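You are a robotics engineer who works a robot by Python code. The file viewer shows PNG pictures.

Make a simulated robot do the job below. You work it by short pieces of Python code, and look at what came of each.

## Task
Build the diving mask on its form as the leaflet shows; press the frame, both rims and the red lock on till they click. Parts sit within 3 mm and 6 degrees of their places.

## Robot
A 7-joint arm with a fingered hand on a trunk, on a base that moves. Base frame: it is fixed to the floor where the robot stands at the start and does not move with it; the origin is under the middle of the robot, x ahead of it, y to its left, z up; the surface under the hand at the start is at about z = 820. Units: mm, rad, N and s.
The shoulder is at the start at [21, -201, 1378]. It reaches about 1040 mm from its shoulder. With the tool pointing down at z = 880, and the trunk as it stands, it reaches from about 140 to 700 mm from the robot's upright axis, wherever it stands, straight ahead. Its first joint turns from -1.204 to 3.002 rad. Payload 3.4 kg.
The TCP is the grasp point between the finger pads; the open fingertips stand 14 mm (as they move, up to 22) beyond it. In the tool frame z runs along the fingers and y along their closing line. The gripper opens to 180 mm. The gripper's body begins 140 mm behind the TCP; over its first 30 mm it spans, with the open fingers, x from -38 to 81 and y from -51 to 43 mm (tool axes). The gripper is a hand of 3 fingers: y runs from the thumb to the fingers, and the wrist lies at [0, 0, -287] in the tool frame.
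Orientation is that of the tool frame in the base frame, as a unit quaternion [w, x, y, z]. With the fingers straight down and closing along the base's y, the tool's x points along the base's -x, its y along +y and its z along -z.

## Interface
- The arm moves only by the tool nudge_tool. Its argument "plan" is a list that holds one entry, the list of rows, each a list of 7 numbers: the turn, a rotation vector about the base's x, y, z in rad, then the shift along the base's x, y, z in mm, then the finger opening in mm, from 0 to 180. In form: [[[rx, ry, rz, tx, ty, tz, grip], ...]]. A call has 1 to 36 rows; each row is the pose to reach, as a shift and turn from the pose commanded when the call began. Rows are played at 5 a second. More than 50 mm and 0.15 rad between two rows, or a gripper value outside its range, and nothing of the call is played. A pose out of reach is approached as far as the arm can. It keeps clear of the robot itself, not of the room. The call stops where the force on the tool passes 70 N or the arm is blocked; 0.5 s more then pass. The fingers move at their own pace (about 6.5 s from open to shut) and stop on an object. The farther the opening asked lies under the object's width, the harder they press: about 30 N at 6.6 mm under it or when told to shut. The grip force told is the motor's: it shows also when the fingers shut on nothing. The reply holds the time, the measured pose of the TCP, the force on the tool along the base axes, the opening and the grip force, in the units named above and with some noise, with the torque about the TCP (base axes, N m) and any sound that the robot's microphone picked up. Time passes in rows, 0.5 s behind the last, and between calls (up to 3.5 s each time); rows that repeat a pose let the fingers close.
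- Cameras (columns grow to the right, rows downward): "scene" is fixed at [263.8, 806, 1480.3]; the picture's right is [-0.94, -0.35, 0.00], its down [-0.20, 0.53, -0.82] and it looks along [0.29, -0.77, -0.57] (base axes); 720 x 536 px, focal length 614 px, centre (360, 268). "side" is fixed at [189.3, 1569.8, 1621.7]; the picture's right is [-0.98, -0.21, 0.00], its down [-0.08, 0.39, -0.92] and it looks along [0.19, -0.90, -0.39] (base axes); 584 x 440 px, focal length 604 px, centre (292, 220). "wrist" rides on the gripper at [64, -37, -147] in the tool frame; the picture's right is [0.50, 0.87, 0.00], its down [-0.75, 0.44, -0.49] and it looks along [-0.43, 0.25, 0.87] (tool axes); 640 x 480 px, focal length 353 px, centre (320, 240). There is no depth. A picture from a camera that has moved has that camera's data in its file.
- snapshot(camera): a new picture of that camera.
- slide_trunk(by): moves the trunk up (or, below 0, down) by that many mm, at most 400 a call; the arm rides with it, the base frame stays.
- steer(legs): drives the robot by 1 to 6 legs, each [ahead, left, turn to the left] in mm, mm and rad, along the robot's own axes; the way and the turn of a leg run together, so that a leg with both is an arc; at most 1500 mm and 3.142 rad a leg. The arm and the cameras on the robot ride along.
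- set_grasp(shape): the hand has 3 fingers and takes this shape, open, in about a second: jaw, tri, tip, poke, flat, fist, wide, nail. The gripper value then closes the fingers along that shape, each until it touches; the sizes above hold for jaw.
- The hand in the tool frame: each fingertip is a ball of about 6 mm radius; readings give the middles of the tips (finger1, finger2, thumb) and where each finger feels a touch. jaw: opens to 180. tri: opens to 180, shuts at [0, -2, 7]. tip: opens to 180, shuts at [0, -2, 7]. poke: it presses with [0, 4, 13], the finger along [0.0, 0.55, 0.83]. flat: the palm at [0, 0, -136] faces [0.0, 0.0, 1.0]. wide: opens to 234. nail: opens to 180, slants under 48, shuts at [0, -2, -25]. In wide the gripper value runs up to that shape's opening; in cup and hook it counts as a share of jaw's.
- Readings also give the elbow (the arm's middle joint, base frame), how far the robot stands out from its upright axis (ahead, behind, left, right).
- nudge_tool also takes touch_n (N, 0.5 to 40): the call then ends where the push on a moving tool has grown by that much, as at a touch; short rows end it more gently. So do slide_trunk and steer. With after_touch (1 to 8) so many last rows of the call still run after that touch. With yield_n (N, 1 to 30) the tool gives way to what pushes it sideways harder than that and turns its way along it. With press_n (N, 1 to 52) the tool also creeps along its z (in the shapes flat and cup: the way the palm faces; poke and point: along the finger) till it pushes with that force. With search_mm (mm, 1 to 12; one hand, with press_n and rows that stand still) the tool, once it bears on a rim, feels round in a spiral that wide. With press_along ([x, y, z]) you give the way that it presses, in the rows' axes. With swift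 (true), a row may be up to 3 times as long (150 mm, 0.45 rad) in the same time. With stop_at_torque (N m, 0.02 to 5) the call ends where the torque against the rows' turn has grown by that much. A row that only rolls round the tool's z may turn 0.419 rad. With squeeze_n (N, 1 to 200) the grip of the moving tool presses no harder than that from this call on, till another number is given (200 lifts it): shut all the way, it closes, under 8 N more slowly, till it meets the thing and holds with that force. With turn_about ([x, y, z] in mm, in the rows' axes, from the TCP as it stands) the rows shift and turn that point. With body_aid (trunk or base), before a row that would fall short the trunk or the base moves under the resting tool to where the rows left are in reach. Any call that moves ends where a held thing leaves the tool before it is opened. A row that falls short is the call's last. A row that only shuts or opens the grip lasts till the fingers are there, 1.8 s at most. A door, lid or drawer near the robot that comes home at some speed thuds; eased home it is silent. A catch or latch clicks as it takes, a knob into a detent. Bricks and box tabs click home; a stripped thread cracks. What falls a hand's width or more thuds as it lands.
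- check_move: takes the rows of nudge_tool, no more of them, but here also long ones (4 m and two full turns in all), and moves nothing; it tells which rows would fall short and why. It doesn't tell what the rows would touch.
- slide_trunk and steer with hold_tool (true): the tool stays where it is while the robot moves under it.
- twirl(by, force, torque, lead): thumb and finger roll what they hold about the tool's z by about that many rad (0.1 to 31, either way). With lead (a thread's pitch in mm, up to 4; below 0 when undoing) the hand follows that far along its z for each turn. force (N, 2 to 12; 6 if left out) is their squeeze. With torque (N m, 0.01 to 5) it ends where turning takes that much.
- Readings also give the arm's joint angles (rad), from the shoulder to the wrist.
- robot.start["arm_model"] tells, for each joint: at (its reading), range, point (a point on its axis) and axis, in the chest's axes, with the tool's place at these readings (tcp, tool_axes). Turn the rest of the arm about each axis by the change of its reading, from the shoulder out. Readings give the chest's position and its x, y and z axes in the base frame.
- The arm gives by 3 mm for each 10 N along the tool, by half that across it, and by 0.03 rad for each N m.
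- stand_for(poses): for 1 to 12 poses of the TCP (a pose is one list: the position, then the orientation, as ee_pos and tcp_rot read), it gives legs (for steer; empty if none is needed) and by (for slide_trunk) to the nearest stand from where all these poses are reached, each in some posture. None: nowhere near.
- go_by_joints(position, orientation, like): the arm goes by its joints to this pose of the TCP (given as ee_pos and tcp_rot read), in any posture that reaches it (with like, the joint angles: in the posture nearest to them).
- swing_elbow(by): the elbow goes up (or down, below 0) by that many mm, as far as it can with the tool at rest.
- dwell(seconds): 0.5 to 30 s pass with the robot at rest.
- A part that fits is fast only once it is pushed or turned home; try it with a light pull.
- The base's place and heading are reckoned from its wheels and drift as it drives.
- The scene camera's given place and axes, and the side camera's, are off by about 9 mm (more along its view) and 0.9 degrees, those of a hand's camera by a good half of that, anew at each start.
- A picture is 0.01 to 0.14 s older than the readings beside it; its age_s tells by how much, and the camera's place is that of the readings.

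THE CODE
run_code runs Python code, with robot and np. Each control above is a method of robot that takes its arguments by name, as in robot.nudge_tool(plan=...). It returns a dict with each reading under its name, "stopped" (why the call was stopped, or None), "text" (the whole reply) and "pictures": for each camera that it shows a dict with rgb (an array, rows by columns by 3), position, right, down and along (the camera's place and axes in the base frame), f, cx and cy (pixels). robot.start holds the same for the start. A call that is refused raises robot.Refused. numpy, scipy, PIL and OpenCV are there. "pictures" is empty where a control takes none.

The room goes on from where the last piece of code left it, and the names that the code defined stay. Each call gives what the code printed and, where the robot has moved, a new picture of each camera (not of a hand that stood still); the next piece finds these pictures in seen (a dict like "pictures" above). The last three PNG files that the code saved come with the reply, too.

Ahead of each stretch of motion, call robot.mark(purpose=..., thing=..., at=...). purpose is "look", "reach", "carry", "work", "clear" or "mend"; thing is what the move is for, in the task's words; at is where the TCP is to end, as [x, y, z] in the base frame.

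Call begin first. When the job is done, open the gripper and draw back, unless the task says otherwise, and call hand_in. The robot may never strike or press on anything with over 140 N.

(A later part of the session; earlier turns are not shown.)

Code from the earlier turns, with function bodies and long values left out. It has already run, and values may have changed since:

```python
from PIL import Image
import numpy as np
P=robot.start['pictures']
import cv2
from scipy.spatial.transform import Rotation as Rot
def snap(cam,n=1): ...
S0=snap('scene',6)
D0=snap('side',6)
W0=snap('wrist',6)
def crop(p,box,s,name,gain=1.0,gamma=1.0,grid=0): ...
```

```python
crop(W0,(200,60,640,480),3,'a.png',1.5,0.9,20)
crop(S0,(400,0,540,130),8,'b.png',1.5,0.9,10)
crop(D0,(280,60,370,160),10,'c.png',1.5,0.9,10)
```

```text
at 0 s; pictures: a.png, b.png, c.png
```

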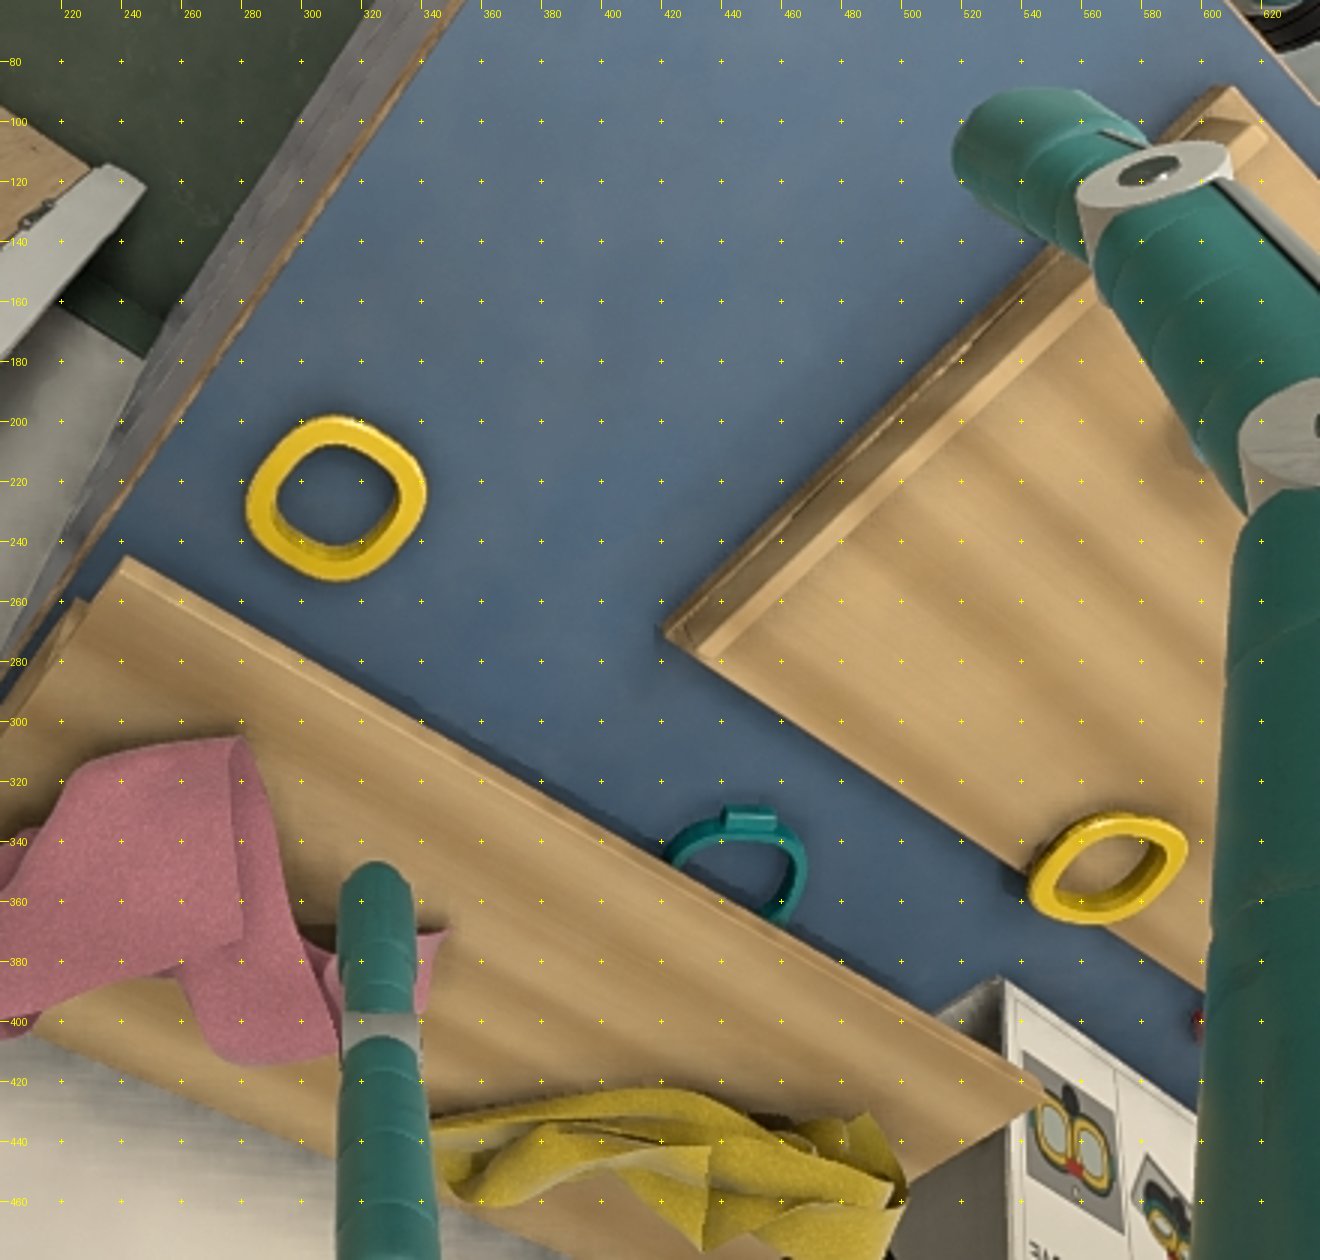

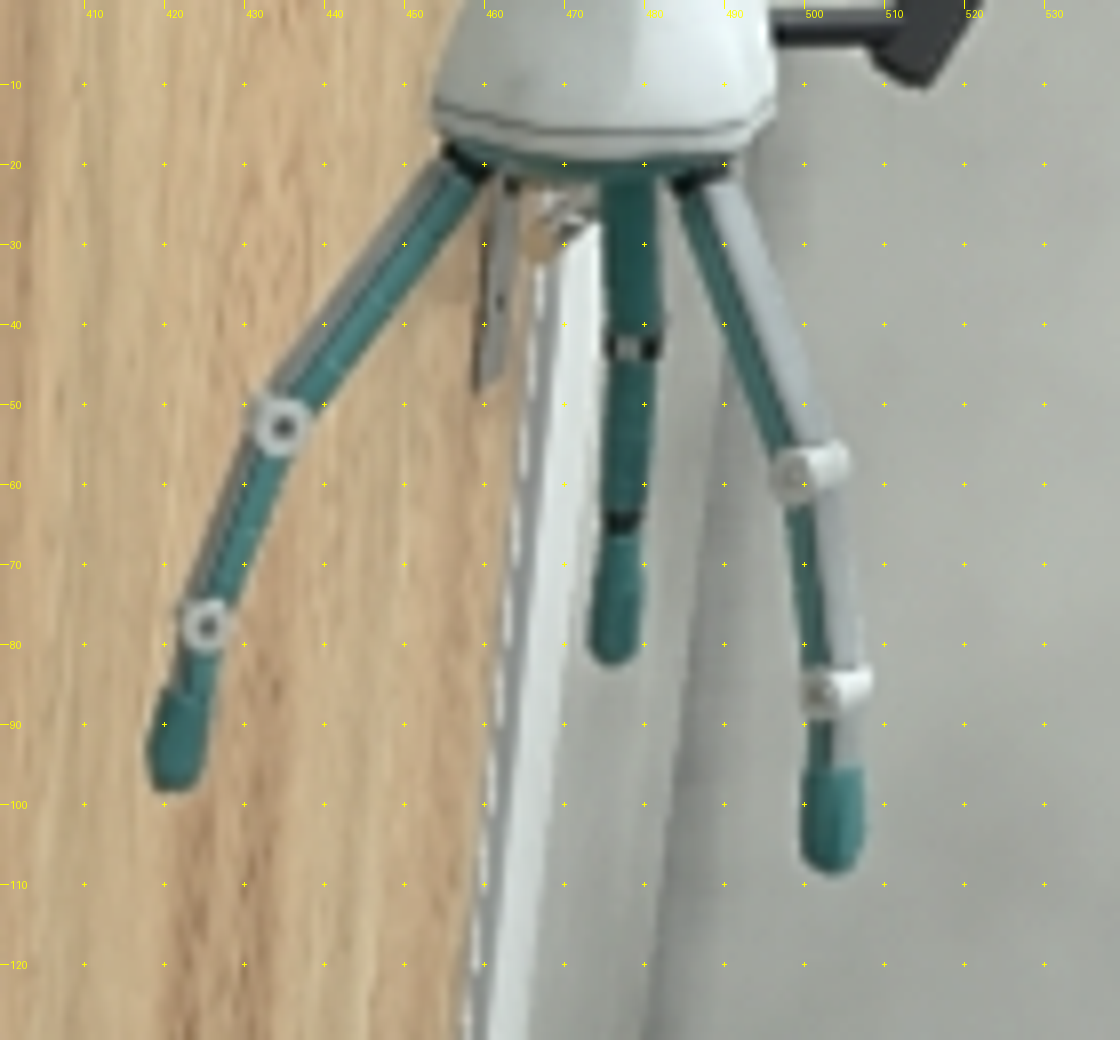

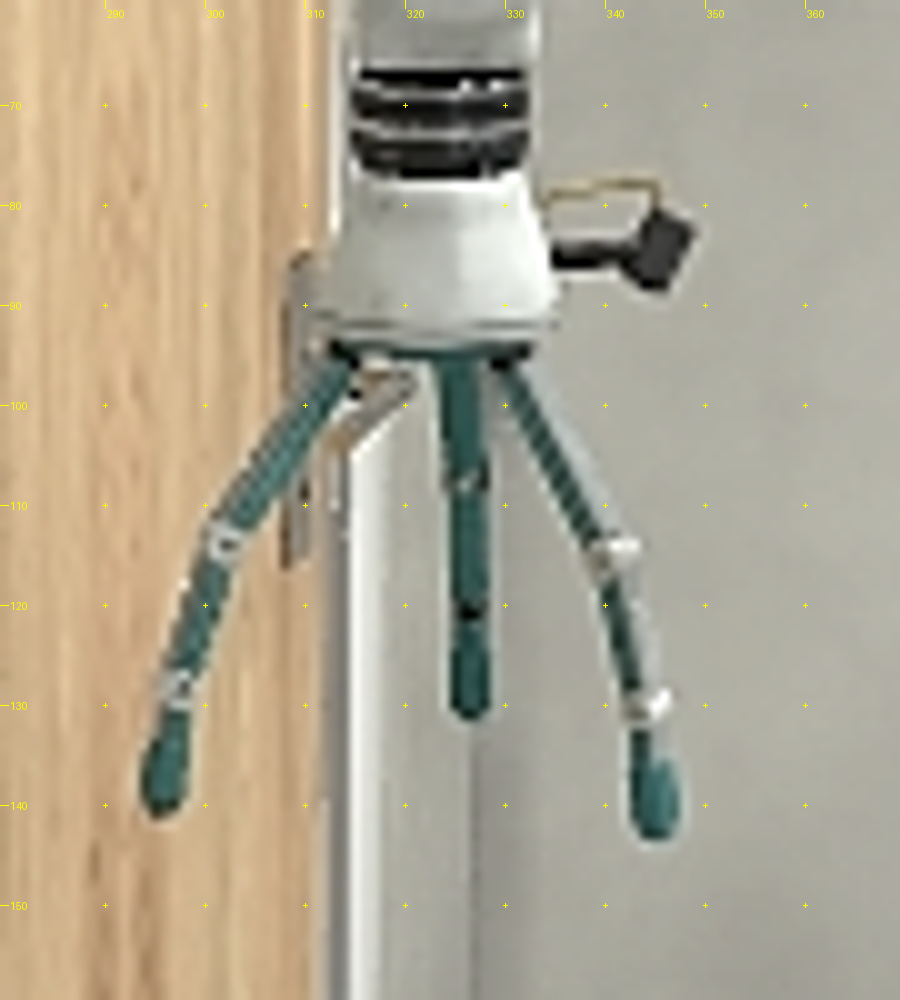

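```python
from scipy.optimize import least_squares
def Rq(q): return Rot.from_quat([q[1],q[2],q[3],q[0]]).as_matrix()
def camRt(p,d=None):
    R=np.array([p['right'],p['down'],p['along']],float).T
    U,_,Vt=np.linalg.svd(R); R=U@Vt
    t=np.array(p['position'],float)
    if d is not None:
        t=t+R@d[:3]; R=R@Rot.from_rotvec(d[3:6]).as_matrix()
    return R,t
def kind(p): return {720:'scene',584:'side',640:'wrist'}[p['rgb'].shape[1]]
CAL={'scene':np.zeros(6),'side':np.zeros(6),'wrist':np.zeros(6)}
def proj(p,X,d=None):
    R,t=camRt(p,CAL[kind(p)] if d is None else d); c=(np.asarray(X,float)-t)@R
    return np.stack([p['cx']+p['f']*c[...,0]/c[...,2],p['cy']+p['f']*c[...,1]/c[...,2]],-1)
def ray(p,uv):
    R,t=camRt(p,CAL[kind(p)]); uv=np.asarray(uv,float)
    d=np.stack([(uv[...,0]-p['cx'])/p['f'],(uv[...,1]-p['cy'])/p['f'],np.ones(uv.shape[:-1])],-1)@R.T
    return t,d
def onz(p,uv,z):
    t,d=ray(p,uv); return t+d*((z-t[2])/d[...,2])[...,None]
def tri(obs):
    A=np.zeros((3,3));b=np.zeros(3)
    for p,uv in obs:
        t,d=ray(p,uv); d=d/np.linalg.norm(d); M=np.eye(3)-np.outer(d,d); A+=M;b+=M@t
    return np.linalg.solve(A,b)
OBS={
'shelfN':[(S0,(285.75,262.25)),(D0,(231,232.7)),(W0,(548.4,426))],
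'shelfF':[(S0,(399.25,152.5)),(D0,(283.3,177.2)),(W0,(241,249.3))],
'rimA':[(S0,(400.5,198.3)),(D0,(286.7,205)),(W0,(312,226.3))],
'rimB':[(S0,(336.5,303.5)),(D0,(262.5,255.3)),(W0,(569.7,350))],
'leaf':[(S0,(278,313)),(D0,(227.8,264.5)),(W0,(534.3,386.7))],
'tabC':[(S0,(551.75,220)),(D0,(382,210.7))],
'boardFR':[(S0,(518.75,264.75)),(D0,(365,232.2)),(W0,(610.7,89))],
'lens1':[(S0,(469.75,279.5)),(D0,(337.5,239.2))],
'lens2':[(S0,(452,310.25)),(D0,(330,253))],
'pl1':[(S0,(334.75,405.25)),(D0,(274.3,296.2))],
'pl2':[(S0,(421,437.25)),(D0,(324,302.8))],
'pl3':[(S0,(464.25,350.75)),(D0,(340.2,269.2))],
'pl4':[(S0,(387.5,328)),(D0,(295.3,263.3))],
'peg':[(S0,(370.5,357.25)),(D0,(289.5,273.3))],
'bossR':[(S0,(414,349.5)),(D0,(313.3,267.8))],
'bossL':[(S0,(395,381.25)),(D0,(305.7,280.3))],
'lock':[(S0,(256.75,364.25)),(D0,(224,285.5))],
'leafTop':[(S0,(188.7,155.7)),(D0,(174.3,172.8))],
'leafBot':[(S0,(78.5,499)),(D0,(146.5,344))],
}
st=robot.start
tips=np.array(st['ee_pos'])+np.array(st['fingertips'])@Rq(st['tcp_rot']).T
KN=[(S0,(503.9,106),tips[0]),(S0,(421.75,95.9),tips[1]),(S0,(476.5,80.1),tips[2]),
    (D0,(345.6,142.1),tips[0]),(D0,(296.3,139.7),tips[1]),(D0,(327,130.2),tips[2])]
print(proj(W0,tips))
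def bundle(verbose=True):
    names=list(OBS); X0=np.array([tri(OBS[n]) for n in names])
    cams=['scene','side','wrist']
    sig={'scene':np.array([5,5,9,.01,.01,.01]),'side':np.array([5,5,9,.01,.01,.01]),'wrist':np.array([3,3,5,.006,.006,.006])}
    def res(x):
        d={c:x[6*i:6*i+6] for i,c in enumerate(cams)}; X=x[18:].reshape(-1,3); r=[]
        for c in cams: r+=list(d[c]/sig[c])
        for n,Xi in zip(names,X):
            for p,uv in OBS[n]: r+=list((proj(p,Xi,d[kind(p)])-uv)/(0.8 if kind(p)=='wrist' else 0.5))
        for p,uv,Xk in KN: r+=list((proj(p,Xk,d[kind(p)])-uv)/(1.5 if kind(p)=='wrist' else 0.5))
        return np.array(r)
    s=least_squares(res,np.r_[np.concatenate([CAL[c] for c in cams]),X0.ravel()],x_scale='jac',loss='soft_l1',f_scale=2)
    for i,c in enumerate(cams): CAL[c]=s.x[6*i:6*i+6]
    PT=dict(zip(names,s.x[18:].reshape(-1,3)))
    sd=np.sqrt(np.diag(np.linalg.inv(s.jac.T@s.jac)))
    if verbose:
        print('rms',np.sqrt(np.mean(s.fun**2)))
        for i,c in enumerate(cams): print(c,CAL[c].round(4),sd[6*i:6*i+6].round(4))
        for i,n in enumerate(names): print(n,PT[n].round(1),sd[18+3*i:21+3*i].round(1),[float(np.linalg.norm(proj(p,PT[n])-uv).round(1)) for p,uv in OBS[n]])
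    return PT
np.set_printoptions(suppress=True,linewidth=160)
PT=bundle()
```

```text
[[518.69435847 116.01498355]
 [319.68797807 359.06843968]
 [117.50665281 114.92711215]]
rms 0.4187629834436344
scene [-2.4996 -1.8719 -5.619   0.0044 -0.0011 -0.0008] [3.2442 3.5019 5.4307 0.0029 0.0029 0.0045]
side [-0.6568 -2.3457 13.1449  0.0035  0.0024  0.007 ] [4.1687 4.3973 8.6372 0.0023 0.0022 0.0051]
wrist [-2.0457  3.0642 -0.9308  0.0015 -0.004  -0.0117] [3.0577 2.5047 2.2265 0.0051 0.0058 0.0039]
shelfN [686.4  47.1 911.2] [2.5 4.1 2.6] [0.2, 0.1, 0.5]
shelfF [ 643.8 -455.8  910.6] [1.8 4.  2.2] [0.5, 0.2, 0.7]
rimA [ 617.5 -387.5  831.7] [1.8 3.9 2.5] [0.2, 0.2, 0.2]
rimB [596.1  43.3 844.9] [2.3 4.  2.7] [0.3, 0.1, 0.8]
leaf [689.5  83.1 827.7] [2.8 4.2 3.1] [0.1, 0.4, 0.6]
tabC [ 284.6 -427.4  820.2] [ 1.9 18.7  9.4] [0.0, 0.0]
boardFR [ 324.1 -204.   833.5] [1.8 3.6 2.2] [0.2, 0.3, 0.1]
lens1 [ 398.4 -105.1  846.4] [ 2.3 10.3  6.5] [0.1, 0.1]
lens2 [407.   -5.6 846.8] [2.4 8.6 5.8] [0.0, 0.0]
pl1 [511.4 256.1 840.9] [2.9 5.6 4.7] [0.0, 0.0]
pl2 [381.3 273.  846.4] [2.6 5.8 4.8] [0.0, 0.0]
pl3 [365.7  83.5 844.1] [2.3 7.5 5.5] [0.0, 0.0]
pl4 [493.8  75.5 845.8] [2.8 7.2 5.3] [0.1, 0.2]
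peg [490.2 167.6 862.5] [2.8 6.4 4.9] [0.0, 0.1]
bossR [432.8 134.2 867.7] [2.5 6.9 5.1] [0.1, 0.3]
bossL [438.9 208.5 868.7] [2.6 6.2 4.8] [0.0, 0.1]
lock [658.9 213.5 832.8] [3.5 5.7 4.7] [0.0, 0.1]
leafTop [ 840.1   56.  1084.1] [4.9 7.6 4. ] [0.0, 0.1]
leafBot [752.1 497.3 826.9] [4.1 4.9 4.5] [0.1, 0.2]
at 0 s; pictures: none, as the robot has not moved
```

```python
from PIL import ImageDraw
def tone(a,gain=1.5,gamma=.85): return (np.clip((a/255.*gain),0,1)**gamma*255).astype(np.uint8)
def top(p,c,half,z,s,name=None,gain=1.5,gamma=.85,grid=10,curves=()):
    # picture: up = +x, left = +y
    hx,hy=(half,half) if np.isscalar(half) else half
    xs=c[0]+hx-(np.arange(int(2*hx*s))+.5)/s; ys=c[1]+hy-(np.arange(int(2*hy*s))+.5)/s
    X=np.stack(np.broadcast_arrays(xs[:,None],ys[None,:],z),-1)
    uv=(proj(p,X)-.5).astype(np.float32)
    a=cv2.remap(tone(p['rgb'],gain,gamma),uv[...,0],uv[...,1],cv2.INTER_CUBIC)
    im=Image.fromarray(a); d=ImageDraw.Draw(im)
    f=lambda x,y:((c[1]+hy-y)*s,(c[0]+hx-x)*s)
    if grid:
        gx=range(int(np.ceil((c[0]-hx)/grid))*grid,int(c[0]+hx)+1,grid); gy=range(int(np.ceil((c[1]-hy)/grid))*grid,int(c[1]+hy)+1,grid)
        for x in gx:
            d.text((2,f(x,0)[1]-5),str(x),fill=(255,255,0))
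            for y in gy:
                u,v=f(x,y); d.line([(u-2,v),(u+2,v)],fill=(255,0,255)); d.line([(u,v-2),(u,v+2)],fill=(255,0,255))
        for y in gy: d.text((f(0,y)[0]-8,2),str(y),fill=(255,255,0))
    for cu in curves:
        for q in cu:
            u,v=f(q[0],q[1]); d.ellipse([u-1,v-1,u+1,v+1],fill=(255,0,0))
    if name: im.save(name)
    return im
top(S0,(560,300),100,862,5,'a.png',2.2,.7)
top(S0,(690,-120),110,830,5,'b.png',2.2,.7)
# leaflet
A=PT['leafBot'];B=PT['leaf'];C=PT['leafTop']
u=(np.arange(1500)+.5)/1500; v=(np.arange(1060)+.5)/1060
X=A+(B-A)*u[None,:,None]+(C-B)*(1-v)[:,None,None]
uv=(proj(S0,X)-.5).astype(np.float32)
Image.fromarray(cv2.remap(tone(S0['rgb']),uv[...,0],uv[...,1],cv2.INTER_CUBIC)).save('c.png')
```

```text
at 0 s; pictures: a.png, b.png, c.png
```

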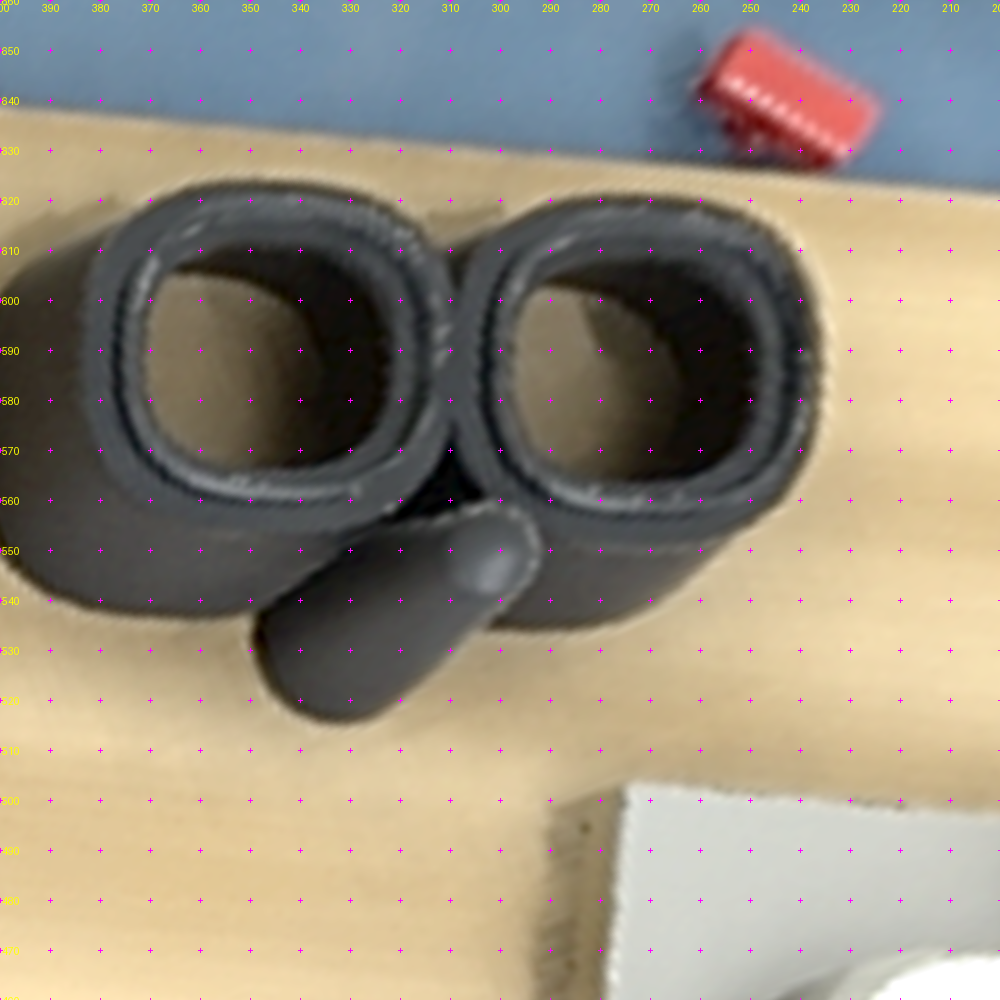

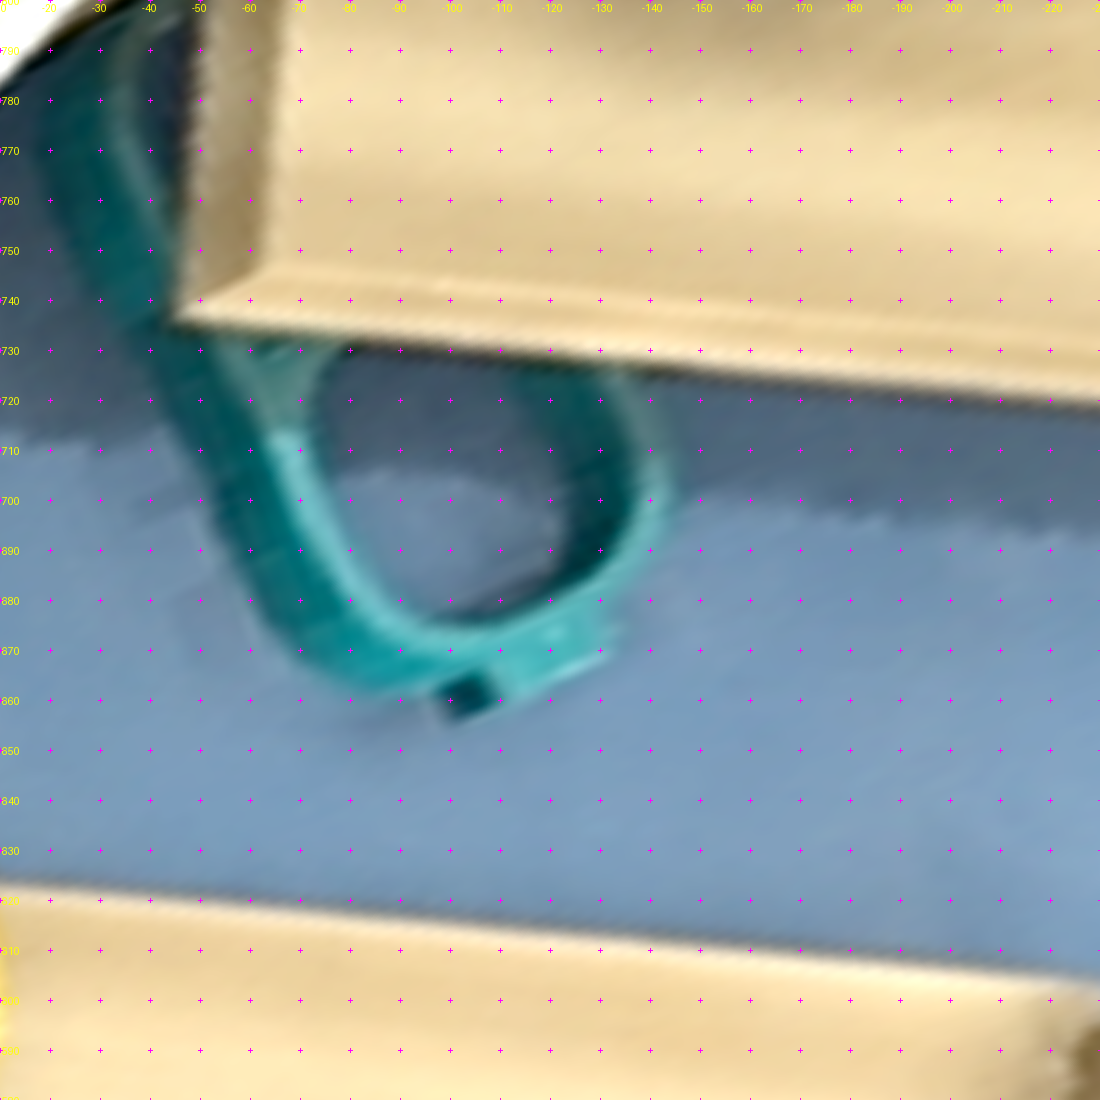

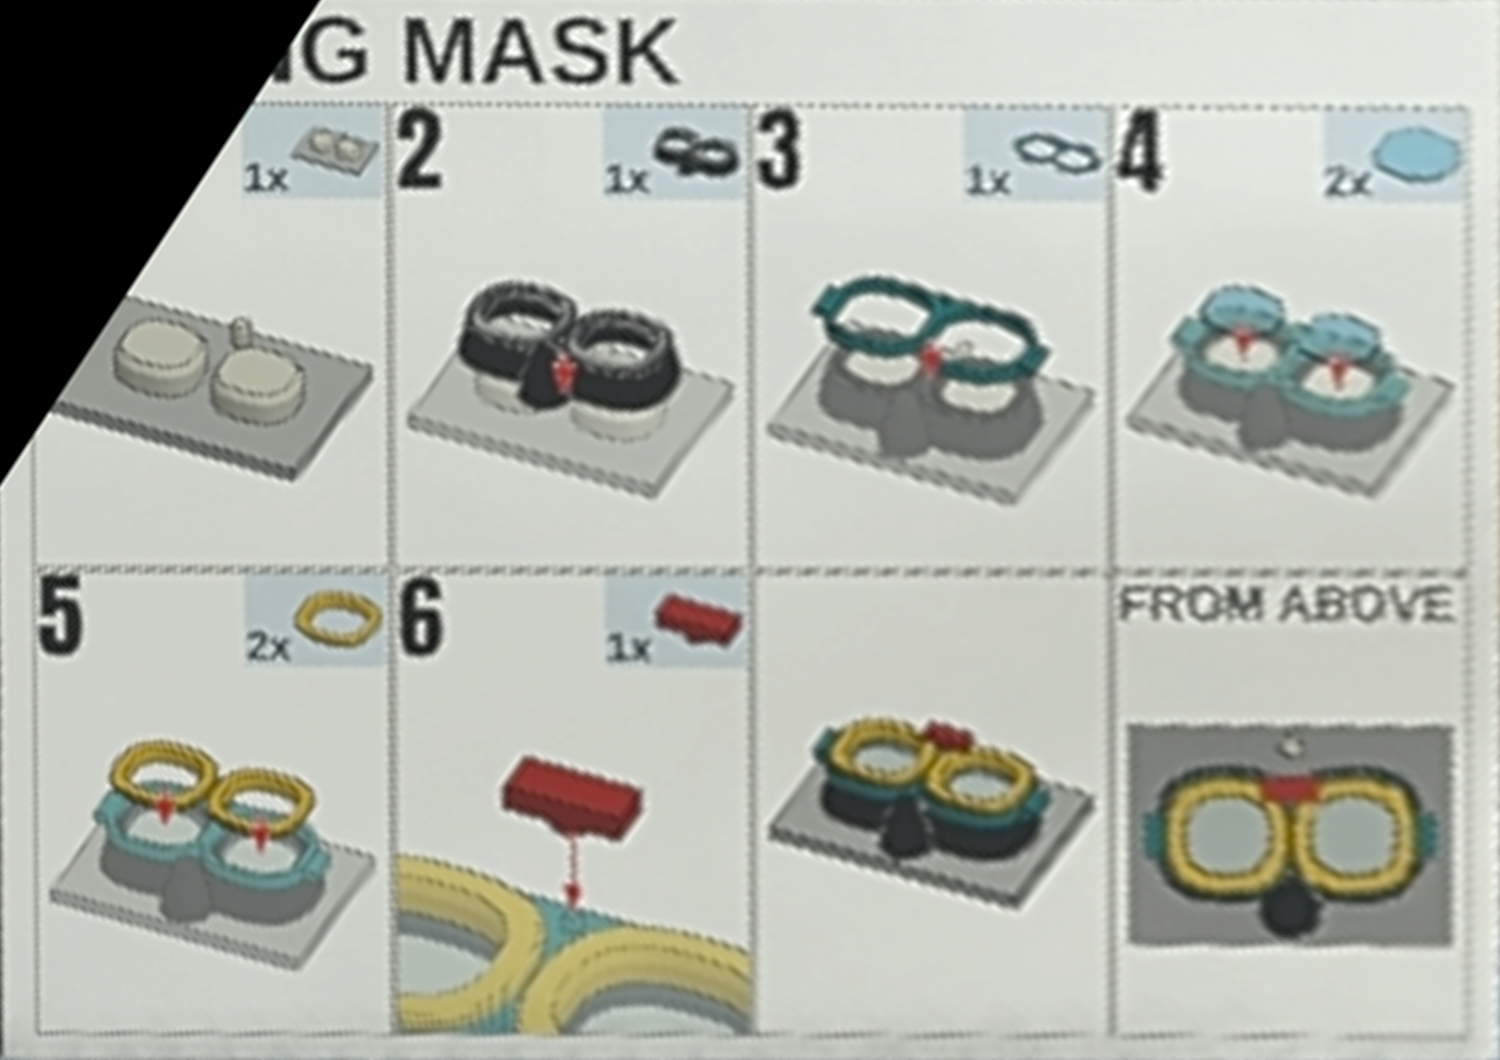

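```python
R0=np.diag([-1.,1,-1])
def Rz(a): return Rot.from_euler('z',a,degrees=True).as_matrix()
def Ryaw(a): return Rz(a)@R0
def quat(R):
    q=Rot.from_matrix(R).as_quat(); return [float(q[3]),float(q[0]),float(q[1]),float(q[2])]
def uvec(a): return np.array([np.cos(np.radians(a)),np.sin(np.radians(a)),0.])
def lean(R,toward,deg):  # wrist leans toward azimuth
    return Rot.from_rotvec(np.cross([0,0,1.],uvec(toward))*np.radians(deg)).as_matrix()@R
poses=[[568,310,852]+quat(Ryaw(87)),[568,310,960]+quat(Ryaw(87)),[416,171,864]+quat(Ryaw(87)),[659,213,832]+quat(Ryaw(60)),[617,-387,832]+quat(Ryaw(30)),
 [670,-120,832]+quat(lean(Ryaw(118),208,38)),[443,250,880]+quat(lean(Ryaw(-5),85,38)),[398,-105,850]+quat(Ryaw(60))]
r=robot.stand_for(poses=poses); print(r['text'])
for p in poses: print(p[:3],robot.stand_for(poses=[p])['text'])
```

```text
legs: [[0.0, 75.0, 0.0], [0.0, 0.0, 0.524]]
by: -200.0
[568, 310, 852] legs: [[75.0, 300.0, 0.0]]
by: 0.0
[568, 310, 960] legs: [[0.0, 300.0, 0.0]]
by: 0.0
[416, 171, 864] legs: []
by: 0.0
[659, 213, 832] legs: [[0.0, 150.0, 0.0]]
by: -400.0
[617, -387, 832] legs: []
by: -200.0
[670, -120, 832] legs: []
by: 0.0
[443, 250, 880] legs: [[75.0, 300.0, 0.0]]
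by: 0.0
[398, -105, 850] legs: []
by: 0.0
at 0 s; pictures: scene, wrist, side
```

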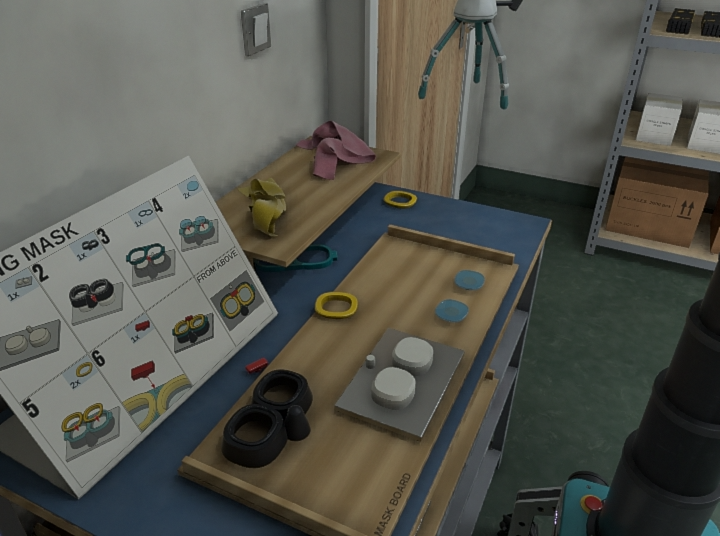

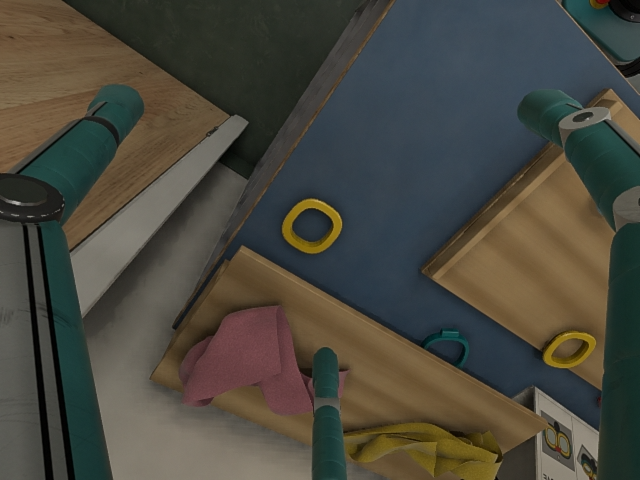

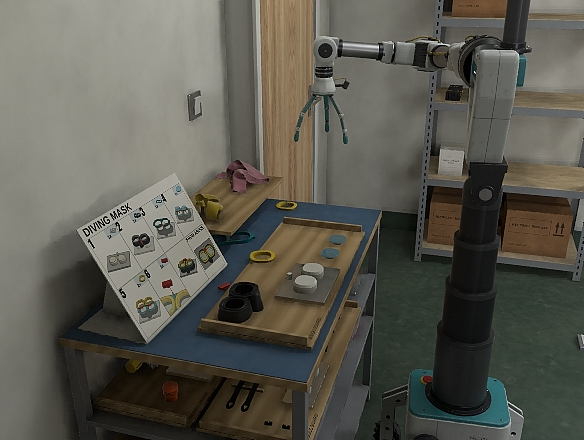

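```python
AM=robot.start['arm_model']; Pj=np.array(AM['point']);Aj=np.array(AM['axis']);q0=np.array(AM['at']);RNG=np.array(AM['range'])
def fk(q):
    R=np.eye(3);t=np.zeros(3);pts=[]
    for i in range(7):
        pts.append(R@Pj[i]+t)
        Ri=Rot.from_rotvec(Aj[i]/np.linalg.norm(Aj[i])*(q[i]-q0[i])).as_matrix()
        t=t+R@(Pj[i]-Ri@Pj[i]); R=R@Ri
    return R@np.array(AM['tcp'])+t, R@np.array(AM['tool_axes']).T, np.array(pts)
def ik(p,R,chest,heading=0,qi=None):
    qi=q0 if qi is None else qi
    C=Rz(heading)
    def res(q):
        a,b,pts=fk(q)
        return np.r_[(C@a+chest-p),300*Rot.from_matrix(C@b@R.T).as_rotvec(),0.3*(q-qi)[:6]]
    s=least_squares(res,np.clip(qi,RNG[:,0]+.06,RNG[:,1]-.06),bounds=(RNG[:,0]+.05,RNG[:,1]-.05))
    return s.x,np.linalg.norm(s.fun[:6]),C@fk(s.x)[2][3]+chest
for ch in ([15,181,1257],[15,201,1227]):
    print(ch)
    for p in poses:
        q,e,el=ik(np.array(p[:3]),Rq(p[3:]),np.array(ch,float)); print(p[:3],q.round(2),round(e,1),el.round())
print(tri([(S0,(488,370.5)),(D0,(357.3,301.5))]),tri([(S0,(498,379)),(D0,(361.5,307.5))]))
crop(D0,(330,340,584,440),5,'a.png',1.8,.8,20)
print(onz(D0,(384,391),200),onz(D0,(378,430),200),tri([(S0,(591,502)),(D0,(427,379))]))
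```

```text
[15, 181, 1257]
[568, 310, 852] [ 1.25  0.06 -1.36  1.08 -1.93  1.58  1.03] 0.0 [ 401.   -6. 1146.]
[568, 310, 960] [ 1.4   0.07 -1.31  1.14 -1.83  1.72  1.07] 0.0 [ 414.   -9. 1203.]
[416, 171, 864] [ 1.17  0.53 -1.37  1.88 -1.9   1.66  1.35] 0.0 [ 354. -180. 1129.]
[659, 213, 832] [ 1.26  0.13 -1.31  0.83 -1.94  1.52  1.18] 0.0 [ 402.  -33. 1150.]
[617, -387, 832] [ 1.18  0.91 -1.15  0.6  -1.78  1.43  0.7 ] 0.0 [ 275. -299. 1174.]
[670, -120, 832] [ 0.82  1.08 -1.07  1.44 -1.69  0.71 -0.28] 0.0 [ 193. -339. 1133.]
[443, 250, 880] [ 1.45 -0.18 -1.83  1.1  -1.68  1.96  2.95] 0.4 [ 401.   89. 1207.]
[398, -105, 850] [ 1.01  1.26 -1.26  2.01 -1.81  1.44  1.27] 0.0 [ 163. -368. 1191.]
[15, 201, 1227]
[568, 310, 852] [ 1.29  0.12 -1.34  1.16 -1.9   1.63  1.05] 0.0 [ 405.   -8. 1130.]
[568, 310, 960] [ 1.44  0.12 -1.29  1.18 -1.79  1.76  1.08] 0.0 [ 416.   -7. 1188.]
[416, 171, 864] [ 1.2   0.58 -1.33  1.92 -1.84  1.69  1.34] 0.0 [ 351. -178. 1116.]
[659, 213, 832] [ 1.29  0.19 -1.3   0.9  -1.91  1.56  1.19] 0.0 [ 403.  -36. 1133.]
[617, -387, 832] [ 1.24  0.92 -1.15  0.55 -1.79  1.48  0.64] 0.0 [ 279. -280. 1159.]
[670, -120, 832] [ 0.85  1.13 -1.06  1.45 -1.63  0.75 -0.32] 0.0 [ 185. -328. 1118.]
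[443, 250, 880] [ 1.53 -0.13 -1.85  1.18 -1.61  1.96  2.95] 5.4 [ 409.   89. 1206.]
[398, -105, 850] [ 1.05  1.31 -1.23  2.02 -1.75  1.47  1.21] 0.0 [ 148. -356. 1177.]
[ 337.70116556 -125.88266964  623.39789723] [ 320.44392715 -138.77314576  595.21025782]
[ 232.16740245 -235.45462418  200.        ] [238.74769131 -32.46568216 200.        ] [ 97.46935885 -57.59307546 407.99162084]
at 0 s; pictures: a.png
```

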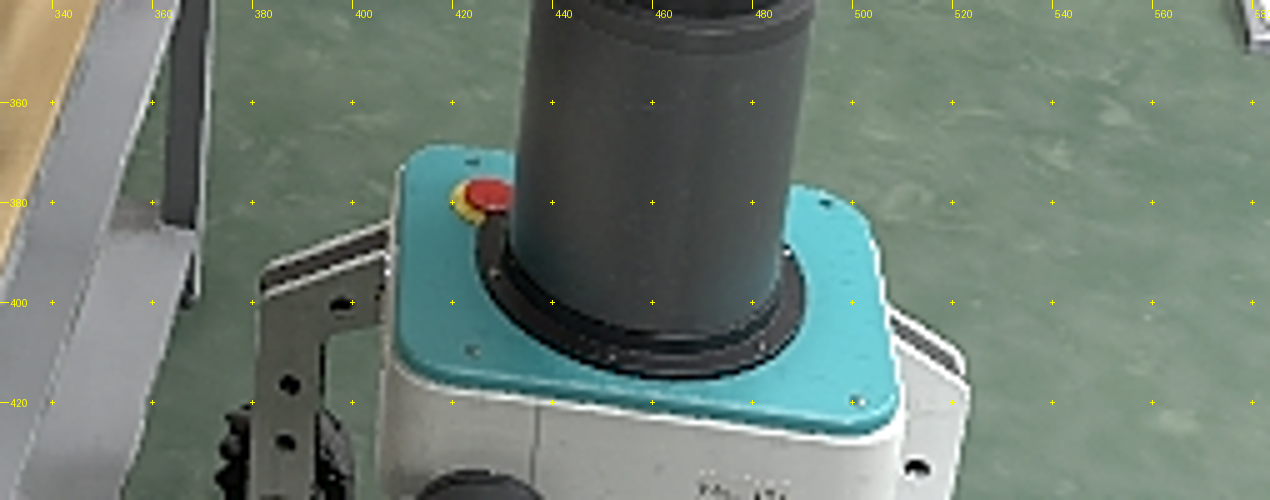

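```python
LOG=[]
def show(r):
    global LAST
    LAST=r; LOG.append({k:v for k,v in r.items() if k!='pictures'})
    skip=('elbow','stands out','chest','trunk travel')
    print('\n'.join(l for l in r['text'].split('\n') if not l.startswith(skip)))
robot.mark(purpose='reach',thing='black skirt',at=[568,310,852])
r=robot.steer(legs=[[8,190,0]]); show(r)
W1=snap('wrist',4);S1=snap('scene',4);D1=snap('side',4);R1=r
r=robot.slide_trunk(by=-120); show(r); print(r['text'])
W2=snap('wrist',4);S2=snap('scene',4);D2=snap('side',4);R2=r
```

```text
clock: 2.2
ee_pos: [507.8, -249.5, 1076.6]
tcp_rot: [-0.001, 0.0, 1.0, 0.0]
wrist_force: [0.6, -0.5, -0.6]
wrist_torque: [-0.02, -0.03, 0.02]
finger_gap: 180.1
gripper_force: 0.0
shape: jaw
fingertips: [[82.9, 47.8, 7.0], [-82.5, 47.7, 6.6], [-0.2, -96.8, 6.6]]
joint angles: [1.215, 1.257, -1.131, 1.546, -1.688, 1.667, 1.831]
robot x, y, heading: [9.9, 190.2, -0.004]
clock: 4.4
ee_pos: [507.9, -251.2, 957.1]
tcp_rot: [-0.001, 0.0, 1.0, 0.001]
wrist_force: [-0.9, -0.4, 0.2]
wrist_torque: [0.03, 0.0, -0.01]
finger_gap: 180.1
gripper_force: 0.2
shape: jaw
fingertips: [[82.9, 47.8, 7.0], [-82.5, 47.7, 6.6], [-0.2, -96.8, 6.6]]
joint angles: [0.997, 1.23, -0.81, 1.574, -1.768, 1.754, 1.822]
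robot x, y, heading: [8.6, 186.2, 0.006]
clock: 4.4
ee_pos: [507.9, -251.2, 957.1]
tcp_rot: [-0.001, 0.0, 1.0, 0.001]
wrist_force: [-0.9, -0.4, 0.2]
wrist_torque: [0.03, 0.0, -0.01]
finger_gap: 180.1
gripper_force: 0.2
shape: jaw
fingertips: [[82.9, 47.8, 7.0], [-82.5, 47.7, 6.6], [-0.2, -96.8, 6.6]]
joint angles: [0.997, 1.23, -0.81, 1.574, -1.768, 1.754, 1.822]
elbow: [174.3, -364.9, 1188.5]
trunk travel left (down, up): [-363.0, 179.0]
robot x, y, heading: [8.6, 186.2, 0.006]
stands out: [591.0, 264.0, 260.0, 635.0]
chest position: [19.8, 182.5, 1258.8]
chest axes: [[0.9995, 0.0002, -0.031], [0.0, 1.0, 0.0061], [0.031, -0.0061, 0.9995]]
at 4 s; pictures: scene, wrist, side
```

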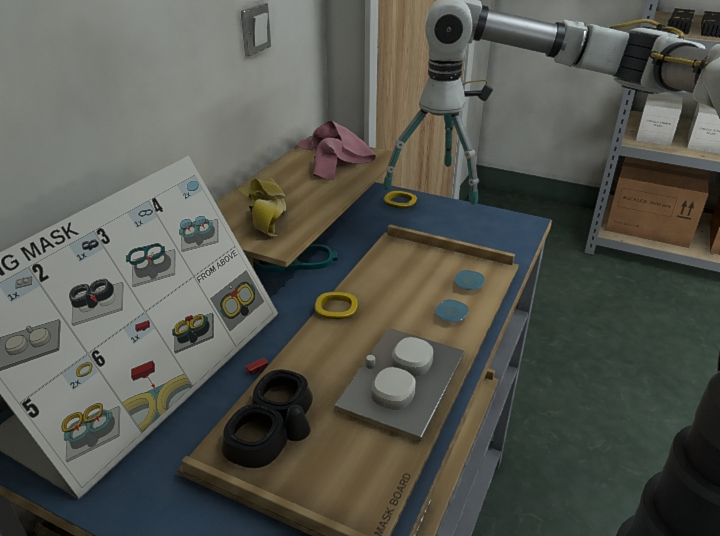

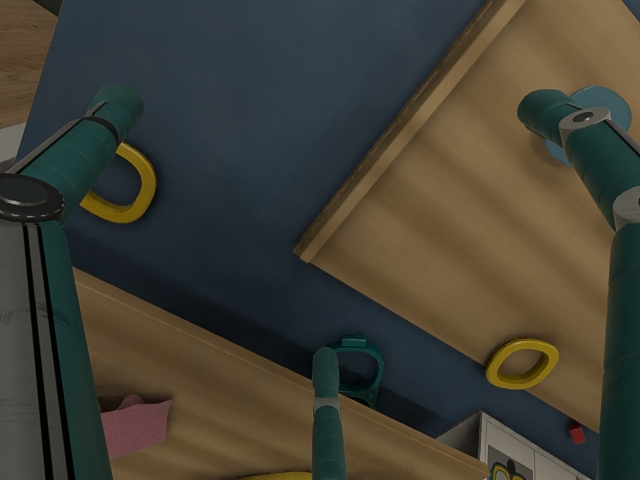

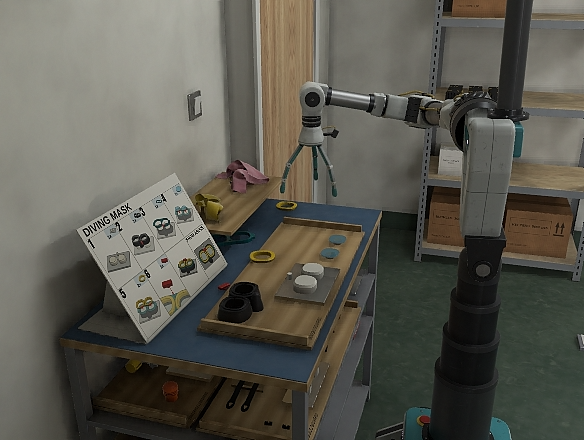

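```python
from scipy.interpolate import PchipInterpolator
CMD={'p':np.array(LAST['ee_pos'],float),'R':Rq(LAST['tcp_rot']),'g':180.}
def path(wps,v=36,w=.12,rnd=25,ease=(2,2)):
    """wps: list of (p,R,g), None keeps. corner-rounded path, eased."""
    P=[CMD['p']];Rs=[CMD['R']];G=[CMD['g']]
    for p,R,g in wps:
        P.append(P[-1] if p is None else np.array(p,float)); Rs.append(Rs[-1] if R is None else R); G.append(G[-1] if g is None else g)
    rv=[np.zeros(3)]
    for R in Rs[1:]: rv.append(Rot.from_matrix(R@CMD['R'].T).as_rotvec())
    K=np.c_[np.array(rv),np.array(P)-P[0],G]
    seg=[max(np.linalg.norm(K[i+1,3:6]-K[i,3:6])/v,np.linalg.norm(K[i+1,:3]-K[i,:3])/w,1e-3) for i in range(len(K)-1)]
    T=np.r_[0,np.cumsum(seg)]; tt=np.linspace(0,T[-1],2001)
    lin=lambda t:np.stack([np.interp(t,T,K[:,j]) for j in range(7)],-1)
    D=lin(tt)
    for i in range(1,len(K)-1):
        h=min(rnd/v,seg[i-1]/2,seg[i]/2)
        if h<=1e-3: continue
        m=abs(tt-T[i])<h; s=((tt[m]-T[i]+h)/(2*h))[:,None]
        D[m]=(1-s)**2*lin(T[i]-h)+2*s*(1-s)*K[i]+s**2*lin(T[i]+h)
    n=1
    while True:
        i=np.arange(n); st=np.minimum(1,np.minimum((i+1)/(ease[0]+1),(n-i)/(ease[1]+1)))
        if st.sum()>=T[-1]: break
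        n+=1
    t=np.cumsum(st)/st.sum()*T[-1]
    rows=np.stack([np.interp(t,tt,D[:,j]) for j in range(7)],-1)
    return rows,(P[-1],Rs[-1],G[-1])
def move(wps,v=36,w=.12,rnd=25,hold=0,ease=(2,2),check=False,**kw):
    rows,end=path(wps,v,w,rnd,ease)
    rows=np.r_[rows,np.repeat(rows[-1:],hold,0)]
    assert len(rows)<=36,len(rows)
    if check:
        print(len(rows),robot.check_move(plan=[rows.tolist()])['text']); return
    r=robot.nudge_tool(plan=[rows.tolist()],**kw); show(r)
    CMD.update(p=np.array(end[0]),R=end[1],g=end[2])
    if r['stopped'] or 'press_n' in kw or 'yield_n' in kw:
        print('STOPPED:',r['stopped']); CMD.update(p=np.array(r['ee_pos'],float),R=Rq(r['tcp_rot']))
    print('err',(np.array(r['ee_pos'])-end[0]).round(1),np.degrees(Rot.from_matrix(Rq(r['tcp_rot'])@end[1].T).as_rotvec()).round(2))
    return r
def tipsW(r=None):
    r=r or LAST; return np.array(r['ee_pos'])+np.array(r['fingertips'])@Rq(r['tcp_rot']).T
SH={}
def shots(name,n=4):
    SH[name]=dict(W=snap('wrist',n),S=snap('scene',n),D=snap('side',n),r={k:v for k,v in LAST.items() if k!='pictures'})
    return SH[name]['W'],SH[name]['S'],SH[name]['D']
robot.mark(purpose='reach',thing='black skirt',at=[568,310,852])
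r=move([([460,70,955],Ryaw(65),140)],v=42)
W3,S3,D3=shots('pass')
crop(W3,(0,0,640,480),2,'a.png',1.5,.85,20)
```

```text
clock: 8.1
ee_pos: [460.2, 73.6, 956.7]
tcp_rot: [0.002, -0.538, 0.843, 0.001]
wrist_force: [-0.8, -0.1, -0.4]
wrist_torque: [-0.02, 0.02, -0.01]
finger_gap: 140.1
gripper_force: 0.1
shape: jaw
fingertips: [[66.2, 38.4, 7.2], [-65.7, 38.3, 7.5], [-0.2, -76.5, 7.3]]
joint angles: [1.286, 0.745, -1.199, 1.911, -1.744, 1.789, 1.538]
joints allow a turn about the tool's z of: [1.396, -4.538]
robot x, y, heading: [8.5, 186.1, 0.006]
err [0.2 3.6 1.7] [ 0.22 -0.13  0.09]
at 8 s; pictures: scene, wrist, side, a.png
```

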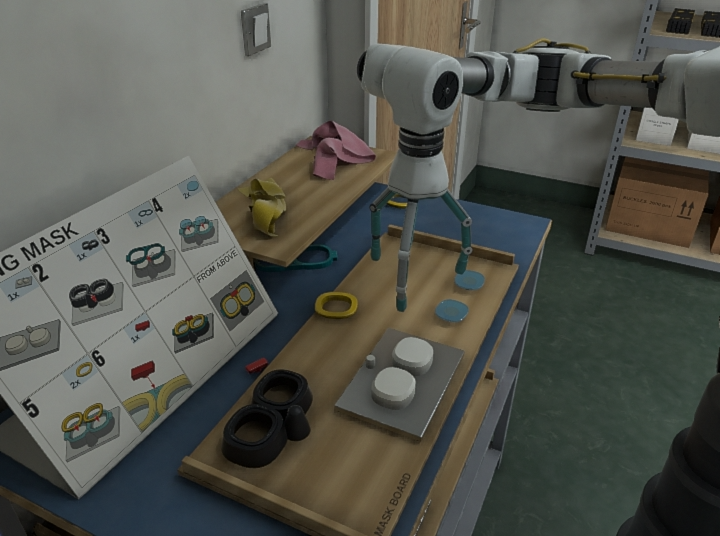

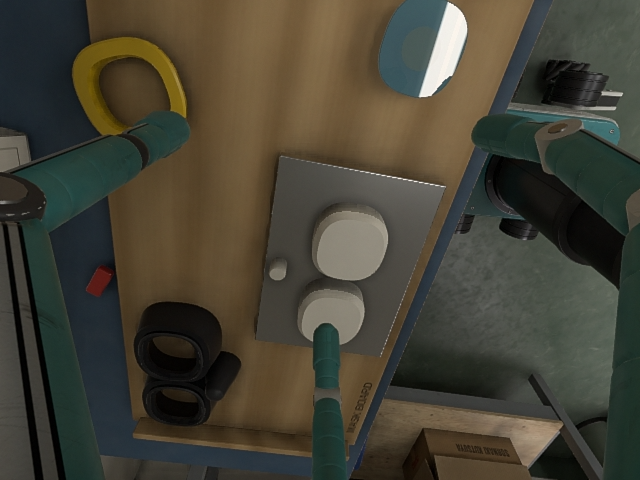

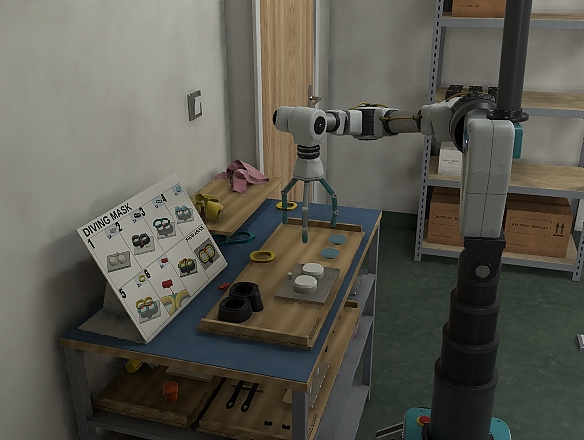

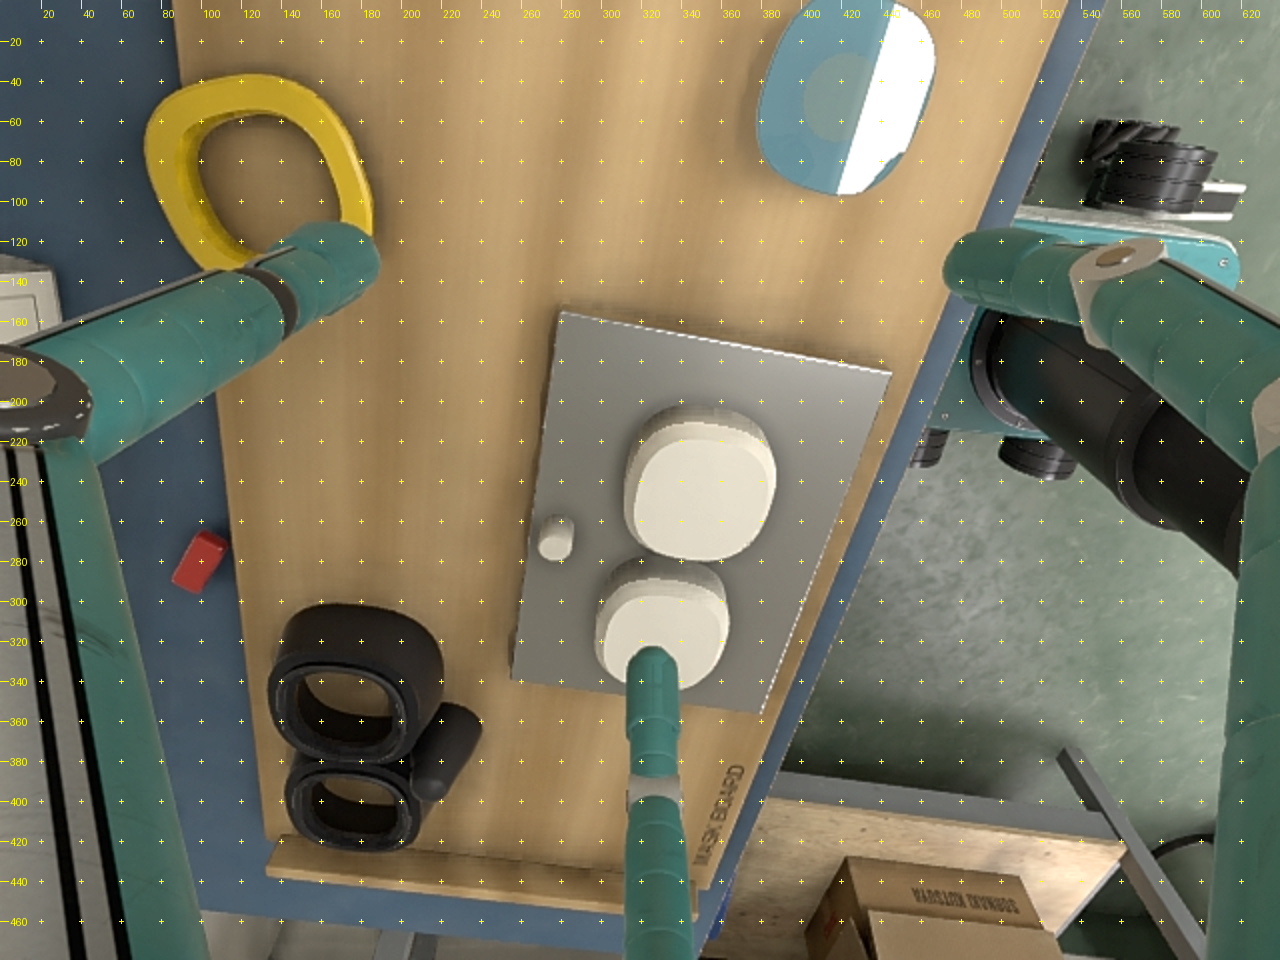

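```python
CMD['p']=np.array(LAST['ee_pos'],float)
r=move([([568,308,905],Ryaw(87),115)],v=42)
W4,S4,D4=shots('overskirt')
crop(W4,(0,0,640,480),2,'a.png',2,.7,20)
crop(W3,(240,140,460,370),5,'b.png',1.5,.9,10)
crop(W1,(0,0,640,480),2,'c.png',1.5,.85,20)
```

```text
clock: 10.4
ee_pos: [566.2, 306.3, 904.6]
tcp_rot: [-0.001, -0.69, 0.724, 0.0]
wrist_force: [-0.4, 0.3, -0.4]
wrist_torque: [-0.01, -0.02, -0.02]
finger_gap: 112.9
gripper_force: 0.0
shape: jaw
fingertips: [[55.3, 32.4, 7.5], [-54.9, 31.7, 7.5], [-0.2, -63.1, 6.7]]
joint angles: [1.353, 0.093, -1.33, 1.178, -1.888, 1.674, 1.089]
joints allow a turn about the tool's z of: [1.92, -4.014]
robot x, y, heading: [8.6, 186.1, 0.006]
err [-1.8 -1.7 -0.4] [-0.08  0.08  0.25]
at 10 s; pictures: scene, wrist, side, a.png, b.png, c.png
```

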